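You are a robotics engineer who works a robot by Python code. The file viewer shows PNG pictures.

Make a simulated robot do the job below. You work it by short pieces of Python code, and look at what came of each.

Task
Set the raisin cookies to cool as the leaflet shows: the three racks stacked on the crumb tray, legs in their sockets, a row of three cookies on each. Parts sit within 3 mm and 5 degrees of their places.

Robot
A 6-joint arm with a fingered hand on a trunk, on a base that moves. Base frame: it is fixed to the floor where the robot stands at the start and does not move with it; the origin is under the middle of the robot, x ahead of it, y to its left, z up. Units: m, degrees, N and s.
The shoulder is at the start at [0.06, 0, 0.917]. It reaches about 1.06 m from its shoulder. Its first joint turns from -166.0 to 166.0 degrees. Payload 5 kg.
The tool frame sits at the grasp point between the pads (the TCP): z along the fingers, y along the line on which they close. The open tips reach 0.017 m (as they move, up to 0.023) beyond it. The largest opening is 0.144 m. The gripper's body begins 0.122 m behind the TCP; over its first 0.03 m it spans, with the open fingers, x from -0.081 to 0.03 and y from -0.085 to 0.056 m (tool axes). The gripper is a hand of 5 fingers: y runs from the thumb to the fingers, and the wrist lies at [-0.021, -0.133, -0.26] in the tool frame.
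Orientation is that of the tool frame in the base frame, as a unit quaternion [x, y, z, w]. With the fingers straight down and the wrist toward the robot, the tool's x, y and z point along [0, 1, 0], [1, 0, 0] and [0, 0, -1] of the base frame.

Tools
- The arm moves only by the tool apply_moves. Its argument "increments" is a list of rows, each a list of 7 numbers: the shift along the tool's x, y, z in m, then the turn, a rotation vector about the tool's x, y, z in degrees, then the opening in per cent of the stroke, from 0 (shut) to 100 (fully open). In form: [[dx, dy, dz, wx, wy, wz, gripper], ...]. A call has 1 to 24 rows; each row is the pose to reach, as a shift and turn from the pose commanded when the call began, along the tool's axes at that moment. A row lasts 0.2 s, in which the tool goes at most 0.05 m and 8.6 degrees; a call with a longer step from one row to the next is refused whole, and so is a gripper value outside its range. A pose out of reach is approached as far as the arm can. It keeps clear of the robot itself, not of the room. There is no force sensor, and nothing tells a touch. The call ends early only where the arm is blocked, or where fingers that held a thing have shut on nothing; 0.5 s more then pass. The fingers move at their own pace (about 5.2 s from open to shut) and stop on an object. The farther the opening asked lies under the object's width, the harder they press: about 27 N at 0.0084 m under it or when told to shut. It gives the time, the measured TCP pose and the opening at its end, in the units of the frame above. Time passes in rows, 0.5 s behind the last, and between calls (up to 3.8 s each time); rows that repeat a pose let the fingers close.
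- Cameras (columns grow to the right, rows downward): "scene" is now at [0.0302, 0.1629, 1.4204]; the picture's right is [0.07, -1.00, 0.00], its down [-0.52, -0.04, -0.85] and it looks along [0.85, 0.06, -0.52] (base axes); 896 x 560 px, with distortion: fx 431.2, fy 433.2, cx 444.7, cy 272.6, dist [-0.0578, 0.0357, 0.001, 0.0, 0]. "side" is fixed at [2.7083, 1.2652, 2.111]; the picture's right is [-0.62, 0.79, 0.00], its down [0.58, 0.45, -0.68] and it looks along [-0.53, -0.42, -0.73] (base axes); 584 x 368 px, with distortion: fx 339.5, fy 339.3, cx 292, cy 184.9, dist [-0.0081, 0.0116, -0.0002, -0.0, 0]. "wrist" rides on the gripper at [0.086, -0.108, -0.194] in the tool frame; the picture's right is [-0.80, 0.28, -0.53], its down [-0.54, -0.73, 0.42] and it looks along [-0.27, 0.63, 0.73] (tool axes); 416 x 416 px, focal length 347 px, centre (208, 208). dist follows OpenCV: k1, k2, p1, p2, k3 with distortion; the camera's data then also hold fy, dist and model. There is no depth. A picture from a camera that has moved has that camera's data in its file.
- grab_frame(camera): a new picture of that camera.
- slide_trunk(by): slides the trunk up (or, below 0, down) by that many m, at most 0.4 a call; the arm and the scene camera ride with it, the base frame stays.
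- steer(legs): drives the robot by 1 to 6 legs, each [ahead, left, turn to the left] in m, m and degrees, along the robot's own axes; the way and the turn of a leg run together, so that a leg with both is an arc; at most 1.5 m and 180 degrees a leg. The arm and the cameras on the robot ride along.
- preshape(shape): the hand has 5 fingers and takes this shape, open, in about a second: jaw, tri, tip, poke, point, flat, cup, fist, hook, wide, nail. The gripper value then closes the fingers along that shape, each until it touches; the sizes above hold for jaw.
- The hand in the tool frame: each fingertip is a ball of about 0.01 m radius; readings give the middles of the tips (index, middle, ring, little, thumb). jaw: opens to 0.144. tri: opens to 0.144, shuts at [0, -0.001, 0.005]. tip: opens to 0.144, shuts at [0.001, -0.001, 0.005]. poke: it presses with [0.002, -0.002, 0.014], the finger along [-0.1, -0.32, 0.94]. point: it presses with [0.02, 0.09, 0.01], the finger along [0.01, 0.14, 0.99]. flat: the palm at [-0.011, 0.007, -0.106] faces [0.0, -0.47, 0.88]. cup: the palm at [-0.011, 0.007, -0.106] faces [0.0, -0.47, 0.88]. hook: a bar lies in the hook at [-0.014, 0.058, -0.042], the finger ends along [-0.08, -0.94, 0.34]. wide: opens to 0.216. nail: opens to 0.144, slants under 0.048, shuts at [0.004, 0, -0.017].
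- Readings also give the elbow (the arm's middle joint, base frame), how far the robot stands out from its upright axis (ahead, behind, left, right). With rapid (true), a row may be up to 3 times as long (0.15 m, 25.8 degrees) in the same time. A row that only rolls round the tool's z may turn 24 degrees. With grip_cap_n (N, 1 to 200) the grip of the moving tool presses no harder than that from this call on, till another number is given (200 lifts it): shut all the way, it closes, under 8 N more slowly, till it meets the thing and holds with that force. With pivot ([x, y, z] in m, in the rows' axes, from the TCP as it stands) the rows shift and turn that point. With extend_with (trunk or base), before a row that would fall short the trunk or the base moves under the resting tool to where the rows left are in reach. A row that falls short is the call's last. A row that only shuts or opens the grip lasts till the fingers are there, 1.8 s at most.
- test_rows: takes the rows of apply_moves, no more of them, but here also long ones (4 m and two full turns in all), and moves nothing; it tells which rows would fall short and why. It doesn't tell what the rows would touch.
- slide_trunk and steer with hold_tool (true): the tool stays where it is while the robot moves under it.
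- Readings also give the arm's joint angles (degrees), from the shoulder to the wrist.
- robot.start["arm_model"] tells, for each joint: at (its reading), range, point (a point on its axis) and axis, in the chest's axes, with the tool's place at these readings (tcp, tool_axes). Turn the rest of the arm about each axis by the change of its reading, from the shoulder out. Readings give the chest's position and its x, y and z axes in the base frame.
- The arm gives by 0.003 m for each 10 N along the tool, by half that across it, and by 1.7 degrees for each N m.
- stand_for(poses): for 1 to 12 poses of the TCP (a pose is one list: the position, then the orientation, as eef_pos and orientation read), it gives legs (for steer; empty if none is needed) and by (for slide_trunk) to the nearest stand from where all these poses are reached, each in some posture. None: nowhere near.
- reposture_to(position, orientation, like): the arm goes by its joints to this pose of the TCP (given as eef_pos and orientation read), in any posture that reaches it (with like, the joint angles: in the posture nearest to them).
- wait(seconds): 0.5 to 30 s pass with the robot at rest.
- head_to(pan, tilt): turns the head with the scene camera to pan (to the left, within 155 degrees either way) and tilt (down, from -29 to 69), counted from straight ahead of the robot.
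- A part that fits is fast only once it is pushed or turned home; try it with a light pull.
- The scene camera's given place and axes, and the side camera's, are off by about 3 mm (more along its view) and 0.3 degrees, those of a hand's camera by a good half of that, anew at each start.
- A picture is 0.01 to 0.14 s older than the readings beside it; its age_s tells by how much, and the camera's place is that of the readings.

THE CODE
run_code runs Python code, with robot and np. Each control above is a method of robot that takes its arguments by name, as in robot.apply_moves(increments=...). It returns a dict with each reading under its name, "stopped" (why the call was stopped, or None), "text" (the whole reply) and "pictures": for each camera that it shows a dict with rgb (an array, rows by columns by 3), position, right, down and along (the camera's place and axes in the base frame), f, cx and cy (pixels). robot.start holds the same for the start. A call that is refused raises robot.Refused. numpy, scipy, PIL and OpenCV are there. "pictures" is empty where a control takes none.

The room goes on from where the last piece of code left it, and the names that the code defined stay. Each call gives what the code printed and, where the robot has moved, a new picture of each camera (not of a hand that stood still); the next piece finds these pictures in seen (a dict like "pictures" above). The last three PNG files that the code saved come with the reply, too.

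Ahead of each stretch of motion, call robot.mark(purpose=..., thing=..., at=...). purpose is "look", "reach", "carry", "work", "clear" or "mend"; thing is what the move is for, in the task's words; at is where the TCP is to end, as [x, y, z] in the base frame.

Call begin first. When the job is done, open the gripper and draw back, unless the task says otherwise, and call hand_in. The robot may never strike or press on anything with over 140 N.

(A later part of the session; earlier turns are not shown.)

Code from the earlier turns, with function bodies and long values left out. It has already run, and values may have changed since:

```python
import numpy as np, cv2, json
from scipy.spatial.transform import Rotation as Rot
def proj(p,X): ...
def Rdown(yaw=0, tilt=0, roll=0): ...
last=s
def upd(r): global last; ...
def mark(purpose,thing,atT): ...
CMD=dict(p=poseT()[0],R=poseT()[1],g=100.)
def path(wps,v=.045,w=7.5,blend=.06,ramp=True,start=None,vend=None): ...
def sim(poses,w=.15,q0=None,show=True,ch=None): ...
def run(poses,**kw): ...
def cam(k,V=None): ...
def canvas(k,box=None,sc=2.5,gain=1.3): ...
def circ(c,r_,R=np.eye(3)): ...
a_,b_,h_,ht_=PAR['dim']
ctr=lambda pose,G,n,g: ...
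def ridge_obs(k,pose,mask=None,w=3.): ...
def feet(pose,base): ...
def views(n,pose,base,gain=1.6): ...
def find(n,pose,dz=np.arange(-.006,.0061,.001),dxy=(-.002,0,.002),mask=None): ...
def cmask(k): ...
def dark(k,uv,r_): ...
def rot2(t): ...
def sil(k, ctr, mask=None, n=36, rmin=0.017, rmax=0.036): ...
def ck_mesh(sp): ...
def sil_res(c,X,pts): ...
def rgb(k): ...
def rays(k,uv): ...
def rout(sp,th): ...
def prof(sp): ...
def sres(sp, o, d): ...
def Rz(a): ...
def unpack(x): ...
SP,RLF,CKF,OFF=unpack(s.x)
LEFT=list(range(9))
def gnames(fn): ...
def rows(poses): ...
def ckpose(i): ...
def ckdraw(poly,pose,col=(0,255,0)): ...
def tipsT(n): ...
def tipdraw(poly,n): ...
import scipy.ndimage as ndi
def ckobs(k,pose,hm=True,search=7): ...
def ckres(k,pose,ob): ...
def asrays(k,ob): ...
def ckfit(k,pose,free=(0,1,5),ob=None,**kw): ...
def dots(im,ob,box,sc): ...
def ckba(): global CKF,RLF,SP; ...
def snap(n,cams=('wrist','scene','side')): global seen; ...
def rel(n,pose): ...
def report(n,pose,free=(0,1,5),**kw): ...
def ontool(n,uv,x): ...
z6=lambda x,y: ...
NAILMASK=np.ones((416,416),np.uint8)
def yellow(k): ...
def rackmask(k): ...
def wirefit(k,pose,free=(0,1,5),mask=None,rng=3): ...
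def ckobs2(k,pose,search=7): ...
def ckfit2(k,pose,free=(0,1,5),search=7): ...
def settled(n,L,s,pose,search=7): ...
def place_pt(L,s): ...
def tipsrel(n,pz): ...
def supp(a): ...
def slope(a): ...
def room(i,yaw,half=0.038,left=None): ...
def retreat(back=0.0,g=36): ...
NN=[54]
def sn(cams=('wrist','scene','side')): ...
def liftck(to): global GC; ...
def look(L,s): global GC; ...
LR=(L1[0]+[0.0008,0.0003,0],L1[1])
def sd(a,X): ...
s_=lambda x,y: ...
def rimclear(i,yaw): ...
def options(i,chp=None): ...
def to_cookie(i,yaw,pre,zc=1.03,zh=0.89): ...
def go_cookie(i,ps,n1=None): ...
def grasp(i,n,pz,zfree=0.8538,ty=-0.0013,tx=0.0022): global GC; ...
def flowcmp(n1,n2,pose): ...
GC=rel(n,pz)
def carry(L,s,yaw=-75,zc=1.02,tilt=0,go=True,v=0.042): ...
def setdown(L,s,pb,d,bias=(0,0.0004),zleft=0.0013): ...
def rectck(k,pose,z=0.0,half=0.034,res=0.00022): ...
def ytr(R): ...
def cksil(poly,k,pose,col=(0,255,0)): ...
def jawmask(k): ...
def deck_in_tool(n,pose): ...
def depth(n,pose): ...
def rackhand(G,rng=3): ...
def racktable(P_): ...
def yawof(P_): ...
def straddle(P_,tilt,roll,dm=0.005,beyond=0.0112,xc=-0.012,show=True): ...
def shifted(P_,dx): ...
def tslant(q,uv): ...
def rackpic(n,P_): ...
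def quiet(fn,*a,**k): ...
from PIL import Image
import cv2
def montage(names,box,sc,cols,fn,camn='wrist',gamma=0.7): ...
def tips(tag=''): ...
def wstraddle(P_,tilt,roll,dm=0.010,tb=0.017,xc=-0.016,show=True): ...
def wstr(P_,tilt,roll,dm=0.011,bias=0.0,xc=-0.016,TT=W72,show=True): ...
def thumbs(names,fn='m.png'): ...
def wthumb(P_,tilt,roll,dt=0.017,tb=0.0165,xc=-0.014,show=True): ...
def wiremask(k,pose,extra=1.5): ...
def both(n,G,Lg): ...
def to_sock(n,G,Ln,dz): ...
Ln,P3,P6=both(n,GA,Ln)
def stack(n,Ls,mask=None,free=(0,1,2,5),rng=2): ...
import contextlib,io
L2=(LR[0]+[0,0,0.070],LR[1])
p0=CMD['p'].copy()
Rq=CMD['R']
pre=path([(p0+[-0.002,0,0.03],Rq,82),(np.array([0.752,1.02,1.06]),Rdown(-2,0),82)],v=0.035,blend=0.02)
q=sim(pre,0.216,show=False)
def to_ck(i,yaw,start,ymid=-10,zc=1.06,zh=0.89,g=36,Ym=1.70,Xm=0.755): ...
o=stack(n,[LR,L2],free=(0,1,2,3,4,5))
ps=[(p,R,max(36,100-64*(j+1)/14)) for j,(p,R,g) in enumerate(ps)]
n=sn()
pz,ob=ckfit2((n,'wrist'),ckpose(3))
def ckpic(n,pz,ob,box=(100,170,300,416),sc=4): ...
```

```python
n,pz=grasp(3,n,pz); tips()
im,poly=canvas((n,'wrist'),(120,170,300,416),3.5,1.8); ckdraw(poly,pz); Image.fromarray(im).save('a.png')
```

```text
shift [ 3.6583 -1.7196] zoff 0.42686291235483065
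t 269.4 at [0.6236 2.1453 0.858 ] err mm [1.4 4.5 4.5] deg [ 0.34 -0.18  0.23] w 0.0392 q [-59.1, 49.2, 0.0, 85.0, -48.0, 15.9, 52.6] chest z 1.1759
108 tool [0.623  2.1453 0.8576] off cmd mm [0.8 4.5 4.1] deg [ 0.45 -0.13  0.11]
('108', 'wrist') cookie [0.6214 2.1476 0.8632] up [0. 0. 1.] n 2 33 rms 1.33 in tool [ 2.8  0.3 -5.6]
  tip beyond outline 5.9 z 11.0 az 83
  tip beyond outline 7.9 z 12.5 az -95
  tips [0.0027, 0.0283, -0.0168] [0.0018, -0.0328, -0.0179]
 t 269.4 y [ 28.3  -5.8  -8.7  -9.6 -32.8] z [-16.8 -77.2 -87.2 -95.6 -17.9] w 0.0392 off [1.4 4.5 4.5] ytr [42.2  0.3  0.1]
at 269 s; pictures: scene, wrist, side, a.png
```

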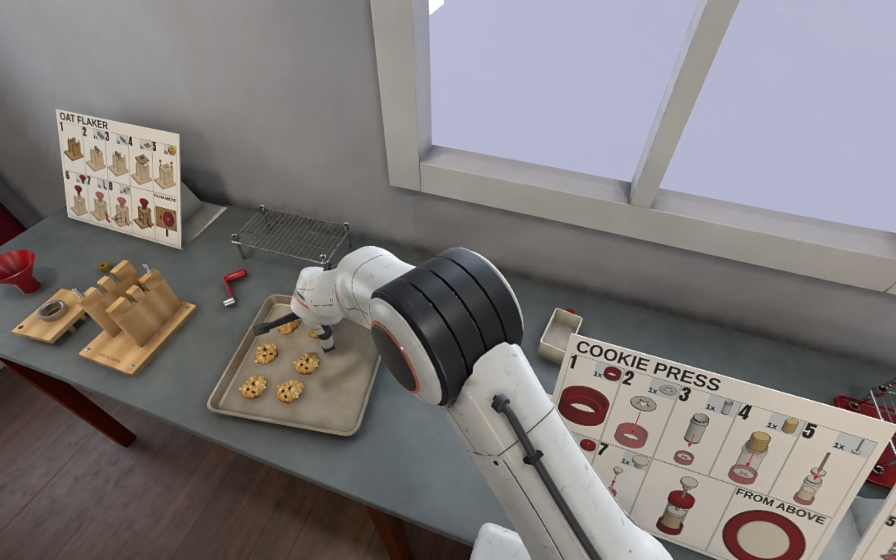

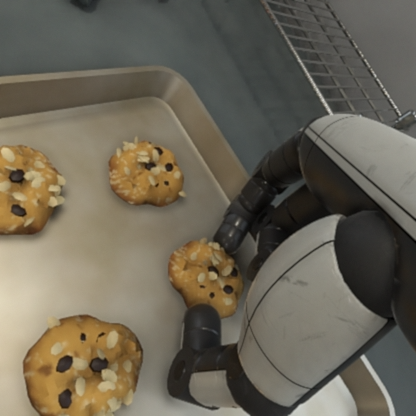

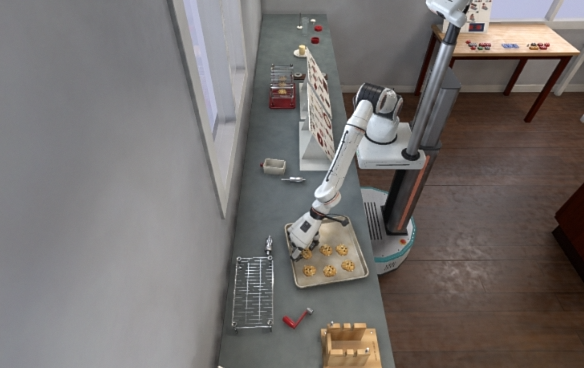

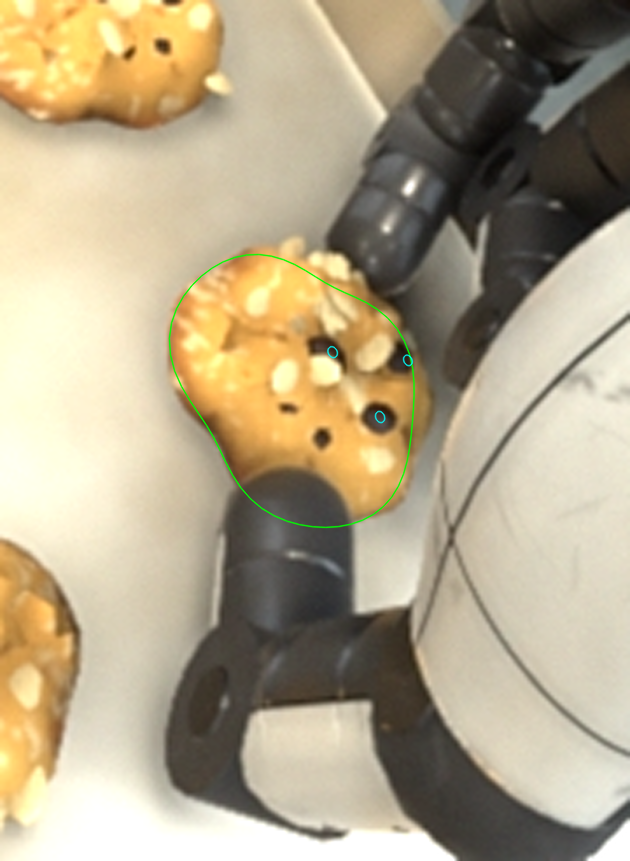

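```python
n,pz=liftck(place_pt(L2,-0.079)); tips()
def carry2(L,s,yaw=-75,tilt=0,go=True,v=0.042,ymid=None,zs=0.945):
    tgt=place_pt(L,s); Rp=Rdown(yaw,tilt); pp=tgt-Rp@GC[0]+[-0.0015,0,0.002]
    y0=np.degrees(np.arctan2(CMD['R'][1,1],CMD['R'][0,1])); zc=pp[2]+0.06
    ymid=max(y0-0.36*(y0-yaw),-66) if ymid is None else ymid
    wps=[(np.r_[CMD['p'][:2],zs],CMD['R'],0),(np.array([0.75,1.73,max(zc-0.02,1.06)]),Rdown(ymid,tilt),0),(np.array([0.75,pp[1]+0.07,zc]),Rp,0),(pp+[0,0,0.04],Rp,0),(pp+[0,0,0.012],Rp,0)]
    ps=path(wps,v=v); sim(ps,0.10,show=not go)
    if go: mark('carry','raisin cookie',pp); run(ps)
    return ps
ps=carry2(L2,-0.079,go=False)
```

```text
t 271.3 at [0.6229 2.1411 0.8715] err mm [0.7 0.2 0.5] deg [0.11 0.04 0.23] w 0.0378 q [-59.0, 47.3, 0.0, 85.9, -44.5, 17.2, 48.2] chest z 1.1758
109 tool [0.6228 2.1408 0.8723] off cmd mm [0.5 0.  1.3] deg [0.11 0.06 0.16]
('109', 'wrist') cookie [0.6205 2.143  0.8779] up [0.008 0.055 0.998] n 3 33 rms 1.41 in tool [ 3.2 -0.3 -5.6]
  tip beyond outline 4.7 z 11.1 az 82
  tip beyond outline 7.7 z 11.2 az -93
  tips [0.0025, 0.027, -0.0159] [0.0018, -0.0328, -0.0179]
moved in hand [ 0.4 -0.6  0. ] [ 2.1 -1.9  0.7]
 t 271.3 y [ 27.   -3.8  -8.4  -8.7 -32.8] z [-15.9 -82.1 -89.9 -97.9 -17.9] w 0.0378 off [0.7 0.2 0.5] ytr [42.2  0.7  0.1]
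0 [0.622 2.141 0.894] [-59.  45.   0.  86. -41.  19.  44.] 0.0 (0.202, 'wall', 152)
1 [0.626 2.13  0.927] [-58.  41.   0.  88. -38.  22.  40.] 0.0 (0.199, 'wall', 152)
2 [0.633 2.107 0.951] [-57.  37.   0.  91. -39.  23.  40.] 0.0 (0.192, 'wall', 152)
3 [0.644 2.072 0.964] [-55.  33.   0.  96. -42.  23.  44.] 0.0 (0.182, 'wall', 152)
4 [0.656 2.033 0.975] [-53.  29.   0. 101. -45.  23.  49.] 0.0 (0.171, 'wall', 152)
5 [0.668 1.994 0.986] [-50.  25.   0. 105. -47.  24.  51.] 0.0 (0.161, 'wall', 152)
6 [0.68  1.955 0.997] [-47.  22.   0. 108. -48.  24.  53.] 0.0 (0.151, 'wall', 152)
7 [0.692 1.917 1.008] [-44.  18.   0. 111. -49.  25.  54.] 0.0 (0.141, 'wall', 152)
8 [0.704 1.878 1.019] [-41.  15.   0. 114. -49.  26.  54.] 0.0 (0.132, 'wall', 152)
9 [0.716 1.839 1.029] [-37.  13.   0. 115. -48.  27.  53.] 0.0 (0.124, 'wall', 152)
10 [0.728 1.8   1.04 ] [-34.  10.   0. 117. -47.  28.  52.] 0.0 (0.116, 'wall', 152)
11 [0.739 1.761 1.05 ] [-30.   8.   0. 118. -46.  29.  50.] 0.0 (0.109, 'wall', 152)
12 [0.746 1.721 1.057] [-26.   6.   0. 119. -46.  29.  49.] 0.0 (0.087, 'pressleaf', 117)
13 [0.75 1.68 1.06] [-22.   5.   0. 121. -45.  29.  49.] 0.0 (0.069, 'pressleaf', 117)
14 [0.75  1.638 1.06 ] [-18.   3.   0. 123. -45.  29.  49.] 0.0 (0.061, 'pressleaf', 117)
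15 [0.75  1.596 1.061] [-13.   2.   0. 124. -45.  29.  49.] 0.0 (0.062, 'pressleaf', 117)
16 [0.75  1.554 1.061] [ -9.   1.   0. 125. -44.  28.  48.] 0.0 (0.063, 'pressleaf', 117)
17 [0.75  1.513 1.061] [ -4.   1.   0. 125. -44.  28.  47.] 0.0 (0.065, 'pressleaf', 117)
18 [0.75  1.471 1.061] [  1.   1.   0. 125. -43.  27.  45.] 0.0 (0.067, 'pressleaf', 117)
19 [0.75  1.429 1.061] [  6.   2.   0. 124. -42.  27.  44.] 0.0 (0.069, 'pressleaf', 117)
20 [0.75  1.387 1.061] [ 10.   3.   0. 123. -41.  27.  43.] 0.0 (0.072, 'pressleaf', 117)
21 [0.75  1.345 1.062] [ 14.   4.   0. 121. -40.  27.  42.] 0.0 (0.075, 'pressleaf', 117)
22 [0.75  1.303 1.062] [ 19.   7.   0. 118. -39.  27.  41.] 0.0 (0.078, 'pressleaf', 117)
23 [0.75  1.261 1.062] [ 22.   9.   0. 115. -39.  28.  40.] 0.0 (0.081, 'pressleaf', 117)
24 [0.75  1.219 1.062] [ 26.  12.   0. 111. -39.  29.  39.] 0.0 (0.085, 'pressleaf', 117)
25 [0.75  1.177 1.062] [ 29.  15.   0. 107. -39.  30.  39.] 0.0 (0.089, 'pressleaf', 117)
26 [0.75  1.135 1.062] [ 32.  18.   0. 102. -39.  32.  38.] 0.0 (0.097, 'pressleaf', 117)
27 [0.75  1.093 1.063] [ 35.  22.   0.  97. -39.  34.  38.] 0.0 (0.105, 'towerleaf', 164)
28 [0.75  1.051 1.063] [ 38.  26.   0.  91. -39.  37.  37.] 0.0 (0.102, 'towerleaf', 163)
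29 [0.75  1.009 1.063] [ 40.  31.   0.  84. -39.  41.  36.] 0.0 (0.099, 'towerleaf', 163)
30 [0.749 0.967 1.062] [ 42.  36.   0.  76. -39.  44.  35.] 0.0 (0.096, 'towerleaf', 163)
31 [0.747 0.926 1.058] [ 44.  41.   0.  68. -39.  47.  32.] 0.0 (0.091, 'towerleaf', 163)
32 [0.743 0.889 1.047] [ 47.  47.   0.  61. -38.  49.  29.] 0.0 (0.084, 'towerleaf', 163)
33 [0.739 0.863 1.033] [ 48.  51.   0.  55. -36.  49.  26.] 0.0 (0.078, 'towerleaf', 163)
34 [0.738 0.862 1.015] [ 48.  52.   0.  56. -36.  47.  28.] 0.0 (0.076, 'towerleaf', 164)
rows 35 min clear (0.061, 'pressleaf', 117, 14) max joint step 8.0 ik err 0.0 end q [ 48.  52.   0.  56. -36.  47.  28.]
at 271 s; pictures: scene, wrist, side, a.png
```

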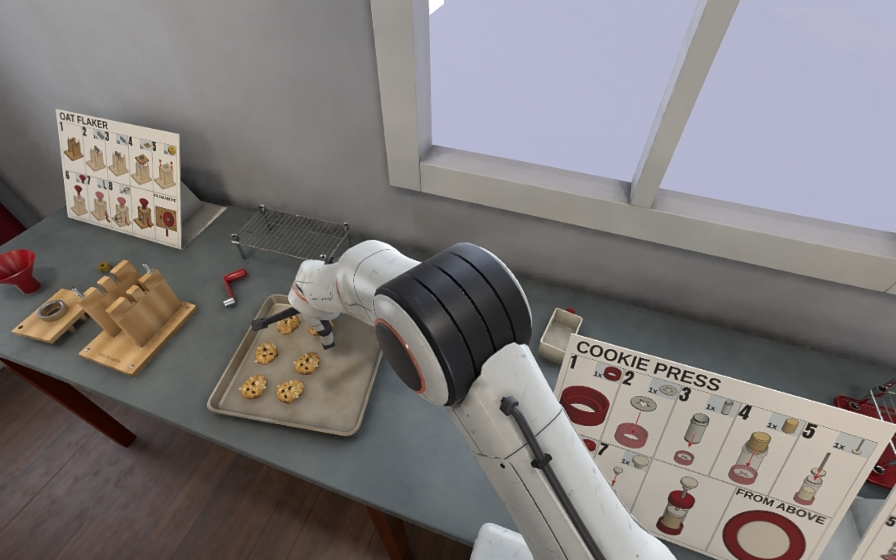

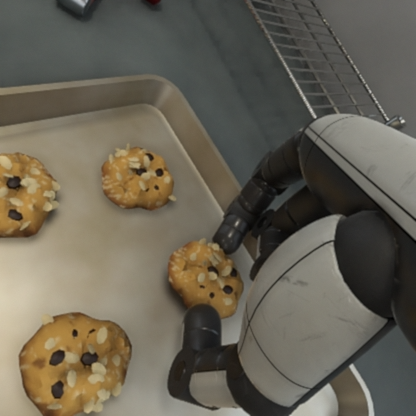

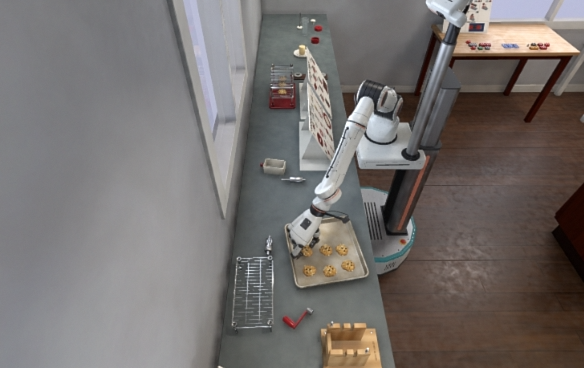

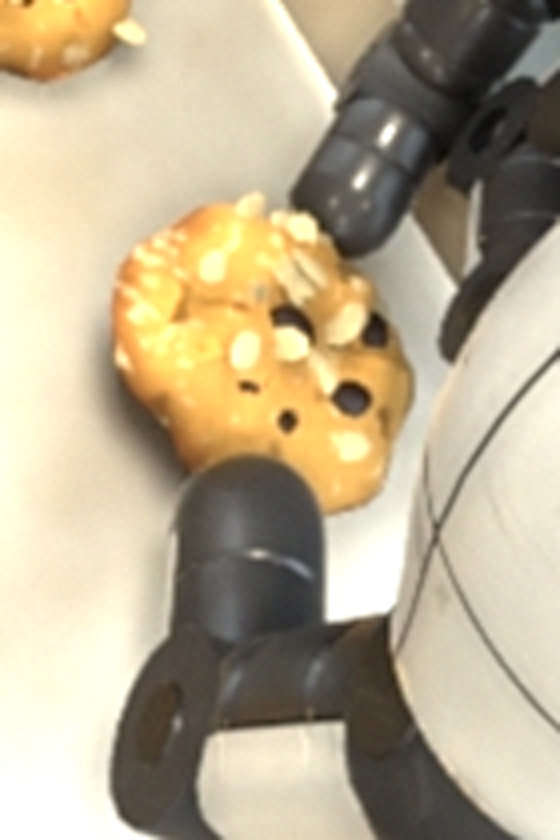

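```python
LEFT.remove(3); s=-0.079
carry2(L2,s)
Lb,pb,d=look(L2,s); print(Lb[0],yawof(Lb))
```

```text
rows 35 min clear (0.061, 'pressleaf', 117, 14) max joint step 8.0 ik err 0.0 end q [ 48.  52.   0.  56. -36.  47.  28.]
t 279.8 at [0.74   0.8593 1.0107] err mm [ 1.6 -2.7 -4.6] deg [ 0.06 -0.1  -0.18] w 0.0378 q [48.3, 51.8, 0.0, 56.6, -36.2, 46.6, 28.4] chest z 1.1766
110 tool [0.7388 0.8607 1.0098] off cmd mm [ 0.5 -1.3 -5.5] deg [ 0.3  -0.13 -0.06]
('110', 'wrist') wirefit [-0.57  0.22  0.71  0.48] score 0.772 356
('110', 'wrist') cookie [0.7412 0.8619 1.0155] up [ 0.089 -0.052  0.995] n 2 26 rms 1.16 in tool [ 2.6 -0.6 -5.6]
cookie - place [-1.4 -1.1  7.8]
  tip beyond outline 4.8 z 12.1 az 87
  tip beyond outline 7.6 z 9.9 az -88
  tips [0.0025, 0.027, -0.0159] [0.0018, -0.0328, -0.0179]
[0.7413 0.9425 0.9399] 0.8870071566574672
at 280 s; pictures: scene, wrist, side, a.png
```

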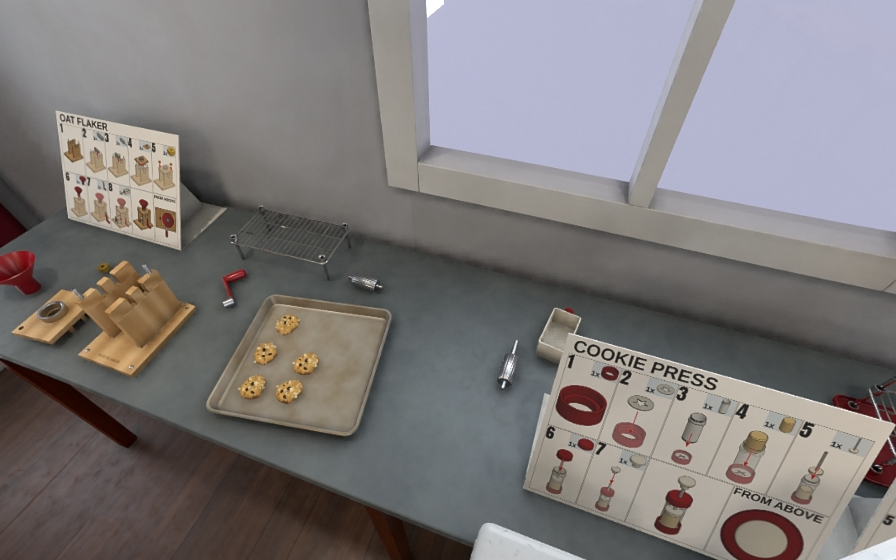

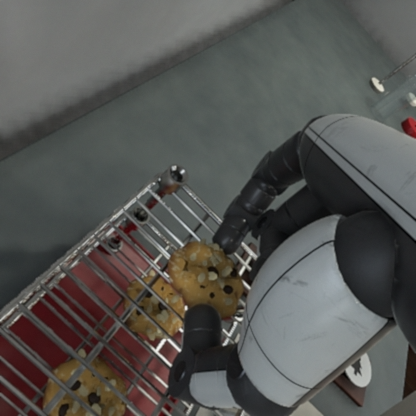

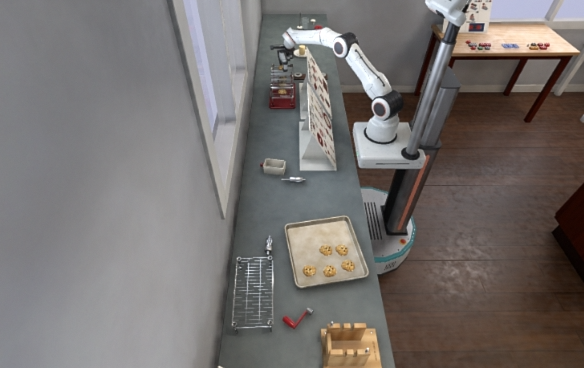

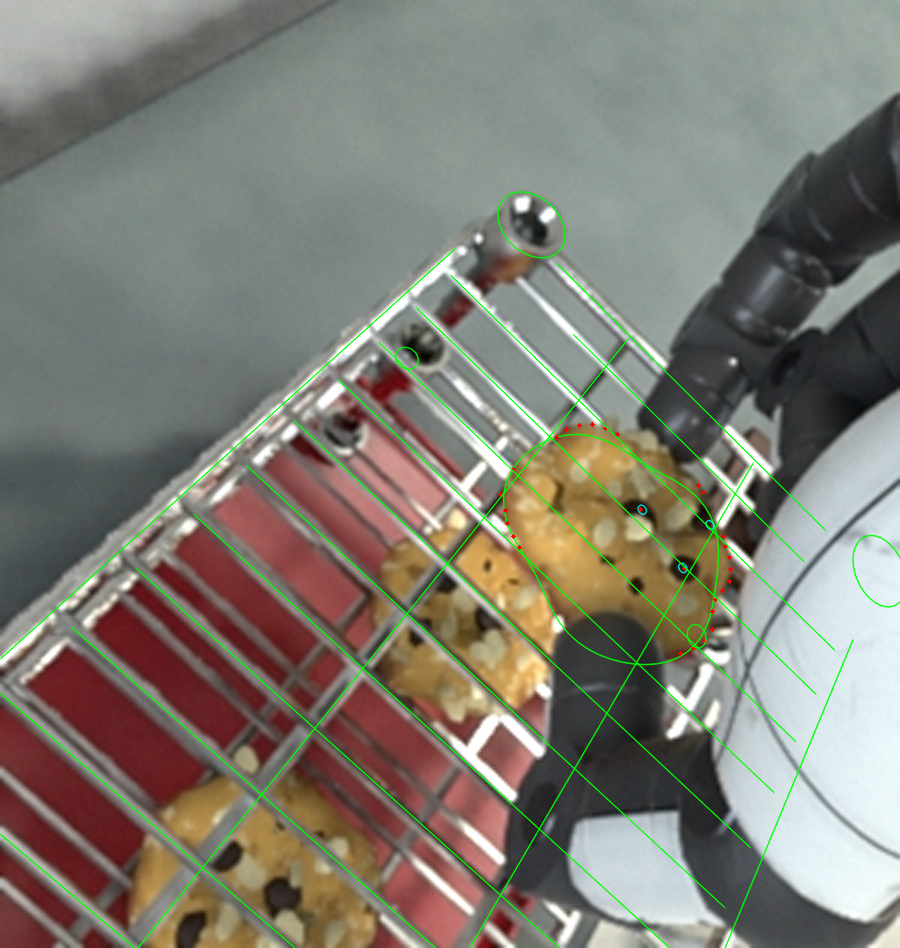

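```python
PITCH=0.070
def ckmask(k,poses,grow=5):
    m=np.zeros((416,416),np.uint8); c=cam(k)
    for q in poses:
        X=np.vstack([circ(q+[0,0,z],r_,np.eye(3)) for z,r_ in ((0,0.027),(0.006,0.027),(0.013,0.018))])
        if (((X-np.array(c['position']))@np.array(c['along']))>0.04).all(): cv2.fillConvexPoly(m,cv2.convexHull(np.round(proj(c,X)).astype(np.int32)),1)
    return ndi.binary_dilation(m>0,iterations=grow)
def topfit(n,L,extra=(),on=(),nlev=2,free=(0,1,2,5),hand_=None):
    """fit the top rack; mask the hand, cookies on it and the wires of the racks below"""
    k=(n,'wrist'); hm=(NAILMASK>0) if hand_ is None else hand_
    for it in range(2):
        m=hm&~ckmask(k,[place_pt(L,q) for q in on]+list(extra),3)
        for j in range(1,min(nlev,2)): m&=~wiremask(k,(L[0]-[0,0,PITCH*j],L[1]),1.5)
        L=wirefit(k,L,free=free if it else (0,1,5),mask=m,rng=2.5 if it==0 else 0.5)
    return L
n=str(NN[0])
for fr in [(0,1,5),(0,1,2,5),(0,1)]:
    Lq=topfit(n,L2,[pb[0]],free=fr) if fr!=(0,1) else wirefit((n,'wrist'),L2,free=(0,1),mask=(NAILMASK>0)&~ckmask((n,'wrist'),[pb[0]],3))
    print(fr,Lq[0],round(yawof(Lq),2),np.round((pb[0]-place_pt(Lq,s))*1e3,1))
print(np.round((pb[0]-place_pt(L2,s))*1e3,1))
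```

```text
('110', 'wrist') wirefit [-0.64 -0.13  0.41] score 0.750 330
('110', 'wrist') wirefit [-0.    0.01  0.01] score 0.741 338
(0, 1, 5) [0.7413 0.9422 0.9392] 0.82 [-1.3 -0.8  8.5]
('110', 'wrist') wirefit [-0.64 -0.13  0.41] score 0.750 330
('110', 'wrist') wirefit [0.09 0.34 0.75 0.01] score 0.764 338
(0, 1, 2, 5) [0.7414 0.9425 0.9399] 0.83 [-1.4 -1.1  7.8]
('110', 'wrist') wirefit [-0.66  0.07] score 0.686 448
(0, 1) [0.7416 0.9426 0.9392] 0.41 [-1.  -1.2  8.5]
[-1.7 -1.2  8.5]
at 280 s; pictures: none, as the robot has not moved
```

```python
Lb,pb=setdown(Lb,s,pb,d,zleft=0.0008); tips()
```

```text
t 280.8 at [0.7415 0.8624 1.0036] err mm [ 1.8 -1.1 -4.7] deg [ 0.06 -0.1  -0.18] w 0.0378 q [48.0, 51.8, 0.0, 57.5, -36.6, 45.9, 29.5] chest z 1.1767
open to 32.73356401384083
t 282.3 at [0.7415 0.8623 1.0034] err mm [ 1.7 -1.1 -4.9] deg [ 0.22 -0.13 -0.18] w 0.0448 q [48.0, 51.8, 0.0, 57.5, -36.5, 45.9, 29.4] chest z 1.1766
111 tool [0.7409 0.8624 1.0031] off cmd mm [ 1.2 -1.1 -5.2] deg [ 0.35 -0.13 -0.12]
('111', 'wrist') wirefit [ 1.16 -0.1   0.71 -0.36] score 0.928 321
('111', 'wrist') cookie [0.7442 0.8646 1.0084] up [0. 0. 1.] n 2 28 rms 1.50 in tool [ 3.8 -1.3 -5.2]
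cookie - place [0.7 1.4 0. ]
  tip beyond outline 12.8 z 11.3 az 82
  tip beyond outline 9.4 z 13.6 az -93
  tips [0.0024, 0.0336, -0.0167] [0.0021, -0.036, -0.0186]
 t 282.3 y [ 33.6  -4.8  -9.1 -12.1 -36. ] z [-16.7 -67.7 -82.1 -90.4 -18.6] w 0.0448 off [ 1.7 -1.1 -4.9] ytr [-75.2   0.2   0.2]
at 282 s; pictures: scene, wrist, side, a.png
```

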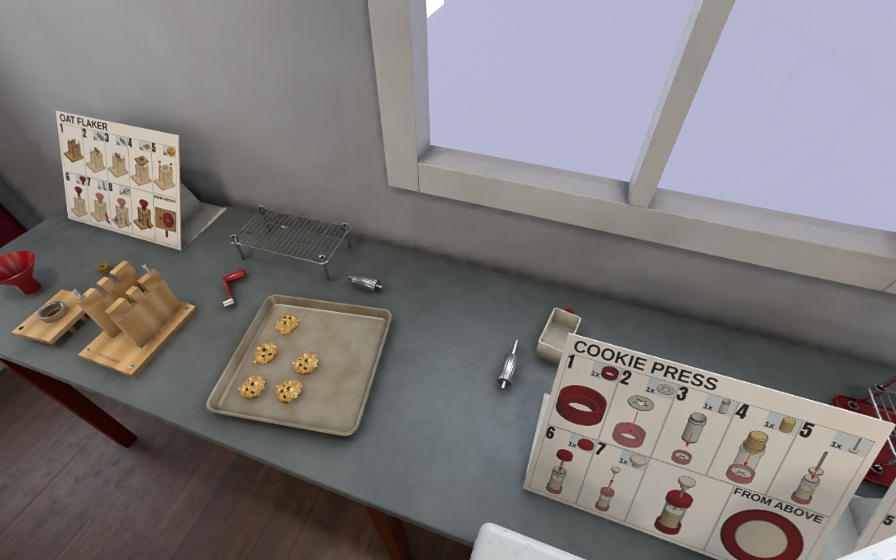

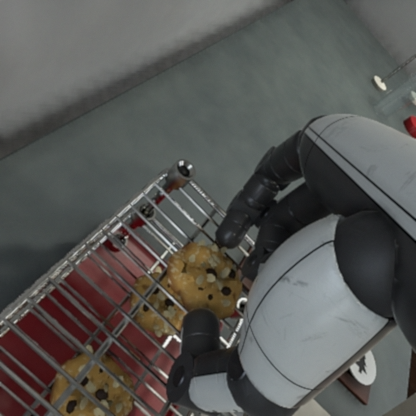

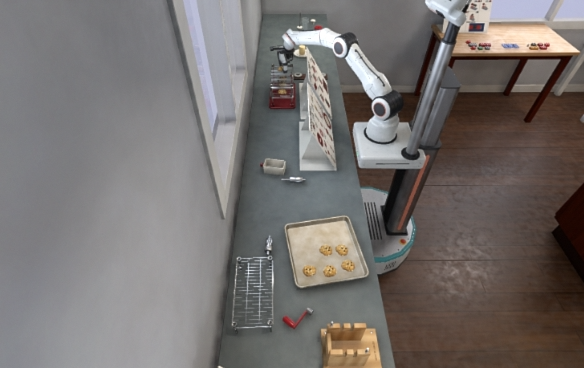

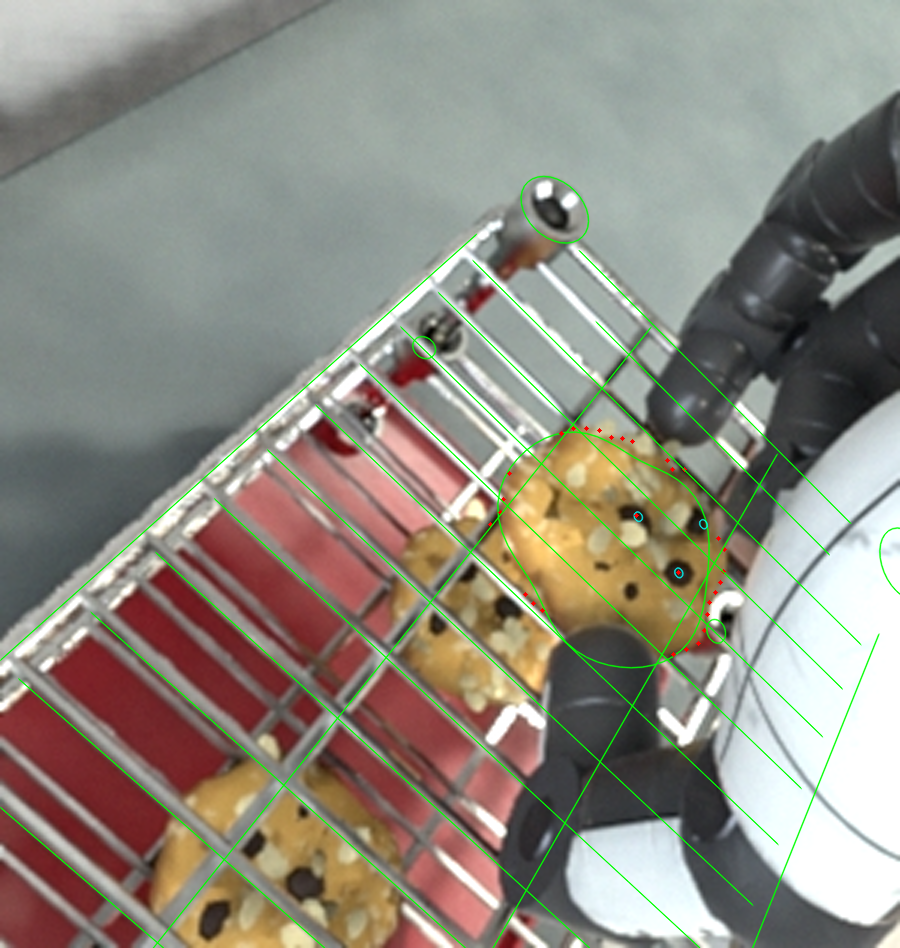

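```python
p0=CMD['p'].copy()
mark('carry','raisin cookie',p0+[0,-0.0028,0])
run([(p0+[0.0,-0.0028,0.0003],CMD['R'],CMD['g'])])
n=sn(); Lb,pb=settled(n,Lb,s,pb); tipsrel(n,pb)
def to_ck2(i,yaw,pre,ymid=None,zh=0.89,g=36,zm=1.06,lead=3):
    c=CKF[i,:2]; p,R,g0=pre[-1]; zc=p[2]+0.045; y0=ytr(R)[0]
    ymid=y0+0.64*(yaw-y0) if ymid is None else ymid
    wps=[(np.r_[p[:2],zc-0.015],R,g),(np.array([0.75,p[1]+0.08,zc]),R,g),(np.array([0.755,1.70,max(zm,zc-0.02)]),Rdown(ymid,0.7),g),(np.r_[c+[0.012,-0.02],0.975],Rdown(yaw-lead,0.7),g),(np.r_[c,0.92],Rdown(yaw,0.7),g),(np.r_[c,zh],Rdown(yaw,0.7),g)]
    return pre+path(wps,start=(p,R,g0))
for yaw,ym in [(80,20),(80,35),(-55,-55)]:
    ps=to_ck2(4,yaw,retreat(-0.002,36),ymid=ym,lead=3 if yaw>0 else 0); sim(ps,0.10,show=(ym==35))
```

```text
t 282.8 at [0.7411 0.8601 1.0041] err mm [ 1.3 -0.6 -4.5] deg [ 0.22 -0.13 -0.18] w 0.0448 q [48.2, 52.3, 0.0, 56.6, -36.4, 46.3, 28.9] chest z 1.1766
112 tool [0.7404 0.861  1.0029] off cmd mm [ 0.6  0.3 -5.8] deg [ 0.29 -0.04 -0.08]
('112', 'wrist') wirefit [-0.97  1.25  0.57  0.2 ] score 0.847 342
('112', 'wrist') cookie [0.7437 0.8644 1.0089] up [0. 0. 1.] n 2 29 rms 1.37 in tool [ 4.1 -2.4 -6. ]
cookie - place [1.  0.1 0. ]
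  tip beyond outline 13.1 z 10.7 az 81
  tip beyond outline 8.4 z 12.7 az -93
  tips [0.0026, 0.0329, -0.0169] [0.0021, -0.036, -0.0186]
rows 36 min clear (0.065, 'pressleaf', 117, 18) max joint step 8.4 ik err 0.0 end q [-58.  42.   0.  94.  47.  19. -74.]
0 [0.739 0.862 1.011] [ 48.  51.   0.  58. -37.  46.  29.] 0.0 (0.076, 'towerleaf', 164)
1 [0.739 0.863 1.015] [ 48.  51.   0.  58. -37.  47.  29.] 0.0 (0.077, 'towerleaf', 164)
2 [0.739 0.863 1.025] [ 48.  50.   0.  57. -37.  48.  28.] 0.0 (0.078, 'towerleaf', 164)
3 [0.74  0.867 1.046] [ 48.  49.   0.  57. -37.  50.  26.] 0.0 (0.08, 'towerleaf', 163)
4 [0.745 0.904 1.06 ] [ 45.  43.   0.  64. -39.  49.  31.] 0.0 (0.088, 'towerleaf', 156)
5 [0.748 0.945 1.067] [ 43.  38.   0.  73. -39.  46.  33.] 0.0 (0.095, 'towerleaf', 156)
6 [0.75  0.99  1.069] [ 41.  32.   0.  81. -38.  42.  34.] 0.0 (0.101, 'towerleaf', 163)
7 [0.751 1.035 1.068] [ 39.  27.   0.  89. -35.  37.  31.] 0.0 (0.106, 'towerleaf', 163)
8 [0.751 1.08  1.068] [ 37.  22.   0.  96. -31.  32.  27.] 0.0 (0.104, 'towerleaf', 117)
9 [0.751 1.125 1.067] [ 35.  18.   0. 102. -27.  29.  21.] 0.0 (0.096, 'pressleaf', 117)
10 [0.751 1.17  1.067] [ 32.  15.   0. 107. -22.  26.  15.] 0.0 (0.082, 'pressleaf', 117)
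11 [0.752 1.214 1.066] [ 29.  11.   0. 111. -16.  24.   8.] 0.0 (0.077, 'pressleaf', 117)
12 [0.752 1.259 1.066] [ 26.   9.   0. 115. -10.  23.  -0.] 0.0 (0.073, 'pressleaf', 117)
13 [0.752 1.304 1.065] [ 23.   6.   0. 118.  -4.  22.  -8.] 0.0 (0.07, 'pressleaf', 117)
14 [0.753 1.349 1.064] [ 19.   4.   0. 120.   1.  22. -15.] 0.0 (0.067, 'pressleaf', 117)
15 [0.753 1.394 1.064] [ 16.   3.   0. 122.   6.  22. -22.] 0.0 (0.066, 'pressleaf', 117)
16 [0.753 1.439 1.063] [ 12.   2.   0. 123.  10.  22. -28.] 0.0 (0.065, 'pressleaf', 117)
17 [0.754 1.484 1.063] [  7.   2.   0. 124.  14.  23. -34.] 0.0 (0.065, 'pressleaf', 117)
18 [0.754 1.529 1.062] [  3.   2.   0. 123.  17.  24. -39.] 0.0 (0.066, 'pressleaf', 117)
19 [0.754 1.574 1.062] [ -1.   3.   0. 122.  20.  25. -44.] 0.0 (0.068, 'pressleaf', 117)
20 [0.754 1.619 1.061] [ -6.   4.   0. 121.  22.  26. -48.] 0.0 (0.071, 'pressleaf', 117)
21 [0.753 1.663 1.06 ] [-10.   6.   0. 119.  24.  27. -52.] 0.0 (0.074, 'pressleaf', 117)
22 [0.746 1.706 1.056] [-14.   7.   0. 118.  25.  28. -55.] 0.0 (0.071, 'pressleaf', 117)
23 [0.731 1.747 1.05 ] [-18.   8.   0. 118.  27.  27. -56.] 0.0 (0.076, 'pressleaf', 117)
24 [0.712 1.786 1.042] [-23.   9.   0. 118.  28.  26. -57.] 0.0 (0.09, 'pressleaf', 117)
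25 [0.692 1.826 1.034] [-28.  10.   0. 118.  29.  24. -57.] 0.0 (0.116, 'pressleaf', 117)
26 [0.672 1.865 1.026] [-32.  12.   0. 117.  30.  23. -57.] 0.0 (0.134, 'pressleaf', 33)
27 [0.652 1.905 1.018] [-37.  14.   0. 115.  31.  23. -57.] 0.0 (0.148, 'pressleaf', 32)
28 [0.632 1.944 1.01 ] [-41.  17.   0. 113.  31.  22. -57.] 0.0 (0.169, 'pressleaf', 32)
29 [0.612 1.984 1.001] [-45.  20.   0. 110.  32.  22. -57.] 0.0 (0.195, 'pressleaf', 32)
30 [0.592 2.023 0.993] [-49.  23.   0. 107.  31.  22. -57.] 0.0 (0.226, 'pressleaf', 33)
31 [0.573 2.062 0.985] [-52.  27.   0. 103.  31.  23. -57.] 0.0 (0.259, 'pressleaf', 33)
32 [0.555 2.096 0.969] [-55.  31.   0.  99.  32.  23. -59.] 0.0 (0.28, 'pressleaf', 13)
33 [0.543 2.12  0.942] [-57.  35.   0.  96.  36.  22. -63.] 0.0 (0.285, 'pressleaf', 12)
34 [0.536 2.131 0.91 ] [-58.  40.   0.  94.  42.  21. -69.] 0.0 (0.282, 'pressleaf', 12)
35 [0.536 2.132 0.89 ] [-58.  42.   0.  94.  47.  19. -74.] 0.0 (0.277, 'pressleaf', 12)
rows 36 min clear (0.065, 'pressleaf', 117, 16) max joint step 8.5 ik err 0.0 end q [-58.  42.   0.  94.  47.  19. -74.]
rows 36 min clear (0.076, 'towerleaf', 164, 0) max joint step 9.5 ik err 0.0 end q [-73.  72.   0.  37. -67. 116.  93.]
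at 283 s; pictures: scene, wrist, side, a.png
```

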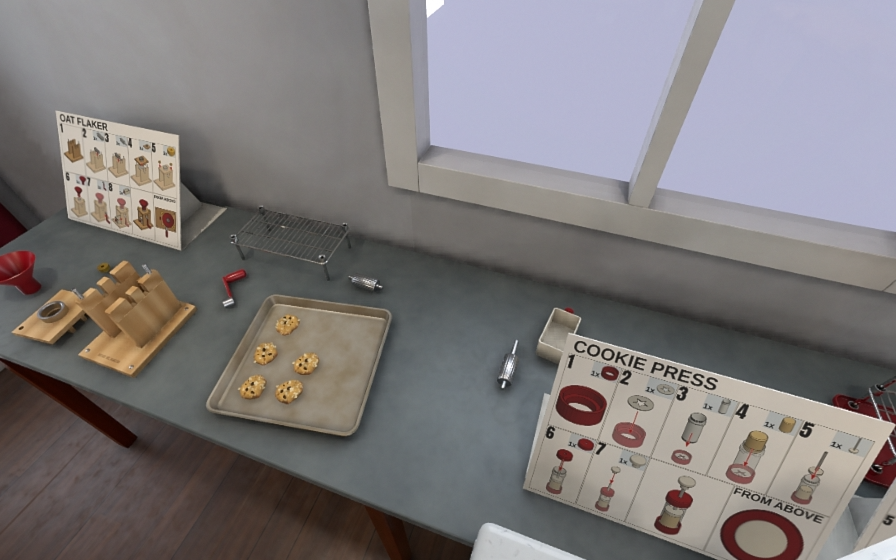

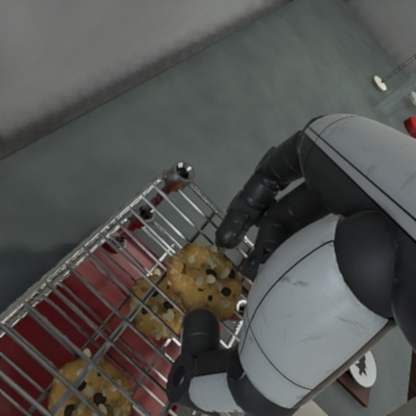

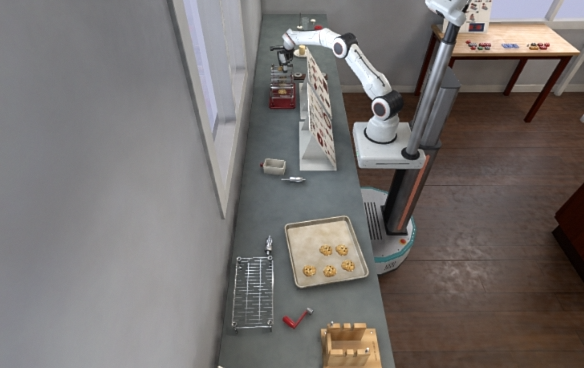

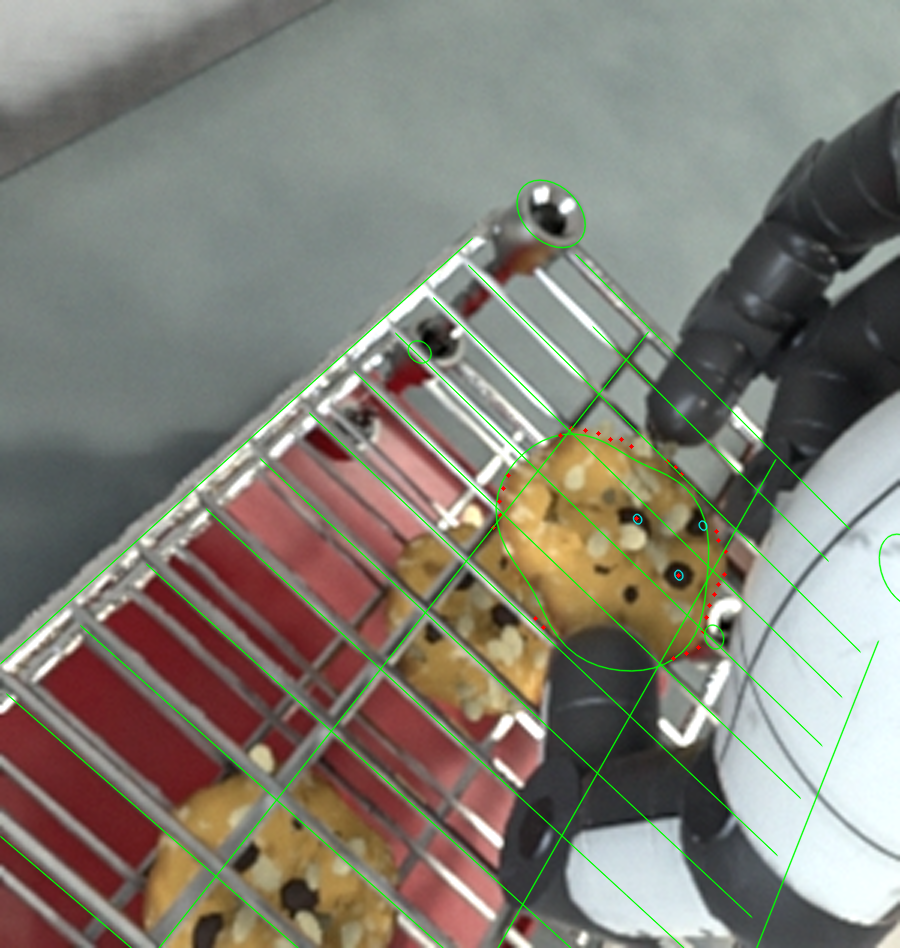

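```python
PL2={s:pb}
ps=to_ck2(4,80,retreat(-0.002,36),ymid=28); sim(ps,0.10,show=False)
def go_ck(i,ps):
    mark('reach','raisin cookie',np.r_[CKF[i,:2],0.858]) if False else None
    n1=max(6,len(ps)-24)
    mark('clear','raisin cookie',ps[n1-1][0]); run(ps[:n1]); sn()
    mark('reach','raisin cookie',np.r_[CKF[i,:2],0.858]); run(ps[n1:]); n=sn()
    pz,ob=ckfit2((n,'wrist'),ckpose(i)); print('vs map',np.round((pz[0]-ckpose(i)[0])*1e3,1)); tipsrel(n,pz); ckpic(n,pz,ob,sc=3)
    assert len(ob[0])>=2 and len(ob[1])>15; return n,pz
n,pz=go_ck(4,ps)
n,pz=grasp(4,n,pz); tips()
im,poly=canvas((n,'wrist'),(120,170,300,416),3,1.8); ckdraw(poly,pz); Image.fromarray(im).save('b.png')
```

```text
rows 36 min clear (0.065, 'pressleaf', 117, 17) max joint step 8.5 ik err 0.0 end q [-58.  42.   0.  94.  47.  19. -74.]
t 285.8 at [0.7504 1.2138 1.0633] err mm [-1.4 -0.7 -2.9] deg [-0.15  0.11  0.06] w 0.0514 q [28.9, 11.6, 0.0, 111.4, -21.0, 24.6, 14.3] chest z 1.1766
113 tool [0.7506 1.2135 1.0633] off cmd mm [-1.2 -1.  -2.9] deg [-0.09  0.14  0.07]
t 291.7 at [0.5358 2.132  0.8902] err mm [0.2 0.2 0.2] deg [ 0.07 -0.11  0.05] w 0.0514 q [-57.6, 40.8, 0.0, 94.6, 48.0, 19.4, -75.5] chest z 1.175
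114 tool [0.5364 2.1326 0.8923] off cmd mm [0.8 0.8 2.3] deg [ 0.08 -0.11  0.12]
('114', 'wrist') cookie [0.5364 2.1334 0.8632] up [0. 0. 1.] n 3 42 rms 0.80 in tool [ 0.1  1.1 29.1]
vs map [0.8 1.6 0. ]
  tip beyond outline 11.1 z 40.8 az -101
  tip beyond outline 14.0 z 43.3 az 76
  tips [0.001, 0.0365, -0.0121] [0.0009, -0.0362, -0.0138]
shift [2.4438 1.6275] zoff 1.2628580374814957
t 294.4 at [0.5411 2.1356 0.8582] err mm [3.1 2.1 5.3] deg [ 0.73 -0.23 -0.05] w 0.0399 q [-57.3, 44.9, 0.0, 93.4, 58.8, 17.7, -85.8] chest z 1.1751
115 tool [0.5404 2.1343 0.8586] off cmd mm [2.4 0.8 5.7] deg [ 0.48 -0.19 -0.09]
('115', 'wrist') cookie [0.5356 2.1366 0.8632] up [0. 0. 1.] n 3 36 rms 0.99 in tool [ 5.1  1.4 -4.6]
  tip beyond outline 4.2 z 12.2 az -105
  tip beyond outline 10.0 z 14.3 az 82
  tips [0.0034, 0.03, -0.0169] [0.003, -0.0308, -0.0188]
 t 294.4 y [ 30.   -5.8  -9.  -10.5 -30.8] z [-16.9 -75.7 -86.6 -95.5 -18.8] w 0.0399 off [3.1 2.1 5.3] ytr [80.  -0.1 -0.1]
at 294 s; pictures: scene, wrist, side, a.png, b.png
```

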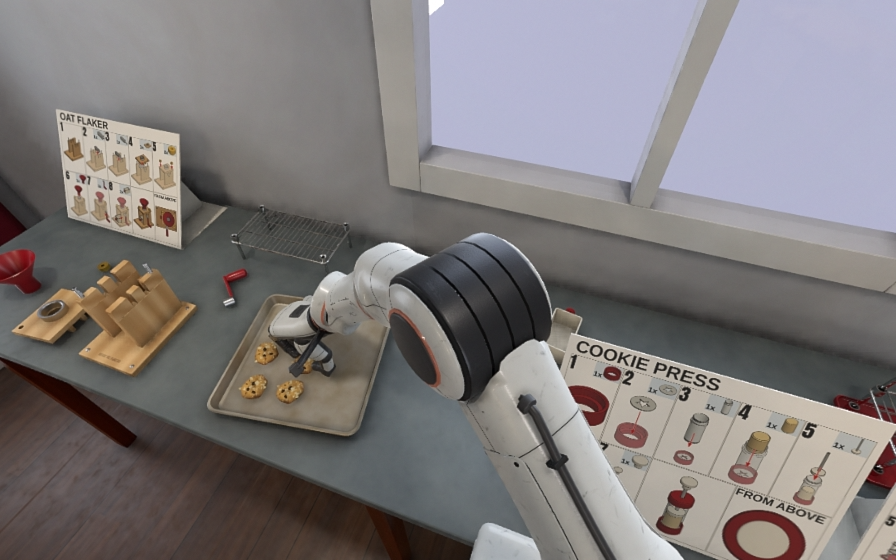

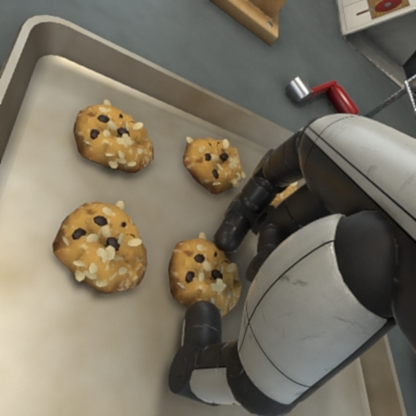

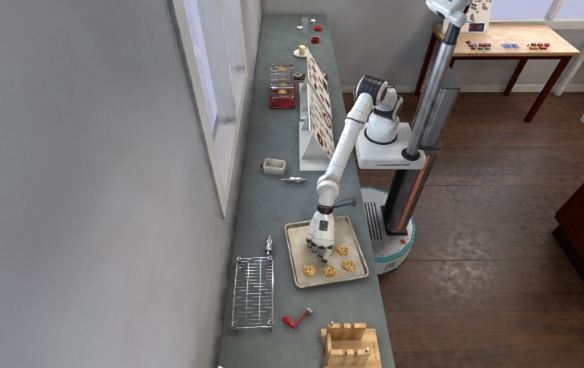

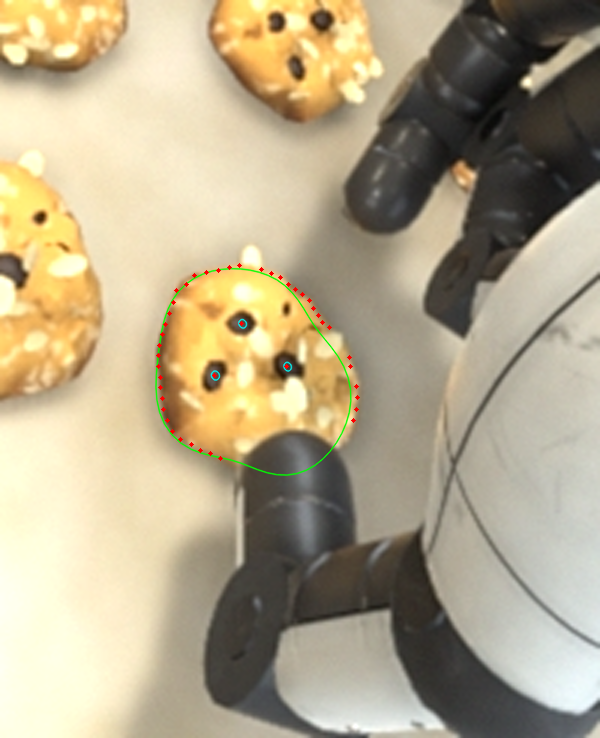

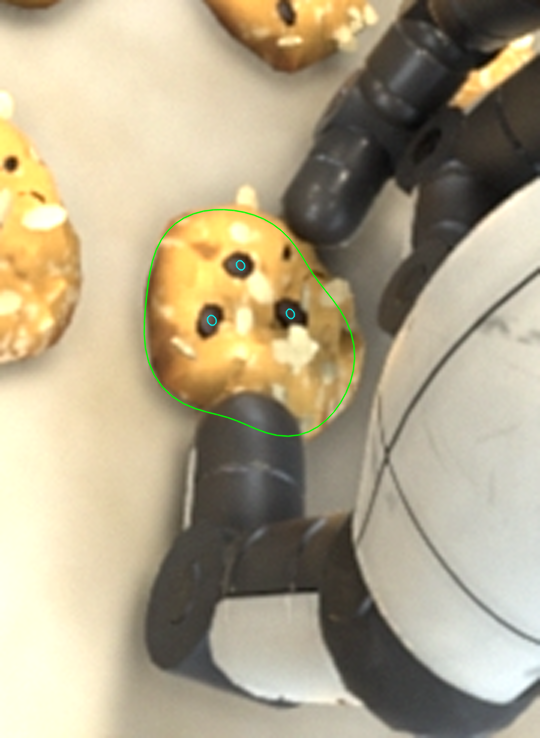

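```python
s=0.0; G0=GC
n,pz=liftck(place_pt(L2,s)); tips()
def steady(G0,G1):
    return np.linalg.norm(G1[0]-G0[0])<0.0022 and np.degrees(Rot.from_matrix(G1[1]@G0[1].T).magnitude())<7 and last['grip_width']>0.035
if steady(G0,GC):
    LEFT.remove(4); carry2(L2,s); Lb,pb,d=look(L2,s); print(Lb[0],yawof(Lb))
    Lq=topfit(str(NN[0]),L2,[pb[0]],on=[-0.079]); print(Lq[0],round(yawof(Lq),2),np.round((pb[0]-place_pt(Lq,s))*1e3,1))
```

```text
t 295.5 at [0.5371 2.1325 0.8709] err mm [-1.  -0.9  0.5] deg [ 0.07 -0.11 -0.05] w 0.0381 q [-57.5, 43.2, 0.0, 93.8, 52.8, 18.4, -80.1] chest z 1.175
116 tool [0.5378 2.133  0.8709] off cmd mm [-0.2 -0.4  0.5] deg [ 0.08 -0.08  0.02]
('116', 'wrist') cookie [0.5324 2.1345 0.8755] up [-0.012  0.022  1.   ] n 3 29 rms 0.60 in tool [ 5.6  0.4 -4.6]
  tip beyond outline 4.0 z 11.7 az -109
  tip beyond outline 9.3 z 11.8 az 85
  tips [0.0019, 0.0284, -0.0161] [0.0023, -0.0307, -0.0167]
moved in hand [ 0.4 -1.   0. ] [ 0.7 -0.9  0.8]
 t 295.5 y [ 28.4  -5.4  -8.   -9.3 -30.7] z [-16.1 -77.2 -87.2 -95.9 -16.7] w 0.0381 off [-1.  -0.9  0.5] ytr [80.   0.6 -0.1]
rows 34 min clear (0.061, 'pressleaf', 117, 15) max joint step 6.9 ik err 0.0 end q [ 44.  40.   0.  76. -42.  41.  41.]
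t 304.1 at [0.7361 0.9417 1.0152] err mm [ 0.8  0.6 -1.7] deg [ 0.16 -0.03 -0.03] w 0.0379 q [43.6, 40.0, 0.0, 76.2, -42.8, 41.0, 42.1] chest z 1.1763
117 tool [0.7365 0.9424 1.0145] off cmd mm [ 1.2  1.4 -2.3] deg [0.09 0.03 0.03]
('117', 'wrist') wirefit [0.06 0.74 0.1  0.24] score 0.945 526
('117', 'wrist') cookie [0.742  0.9432 1.0191] up [0.004 0.008 1.   ] n 3 21 rms 1.01 in tool [ 5.5  0.7 -4.6]
cookie - place [-0.4  0.5 11.6]
  tip beyond outline 4.3 z 11.9 az -109
  tip beyond outline 9.3 z 12.3 az 83
  tips [0.0029, 0.0289, -0.0168] [0.0023, -0.0307, -0.0167]
[0.7423 0.9431 0.9393] 0.6520239863819162
('117', 'wrist') wirefit [0.06 0.62 0.13] score 0.902 442
('117', 'wrist') wirefit [0.06 0.06 0.26 0.1 ] score 0.904 443
[0.7424 0.9431 0.9394] 0.64 [-0.5  0.5 11.4]
at 304 s; pictures: scene, wrist, side, a.png
```

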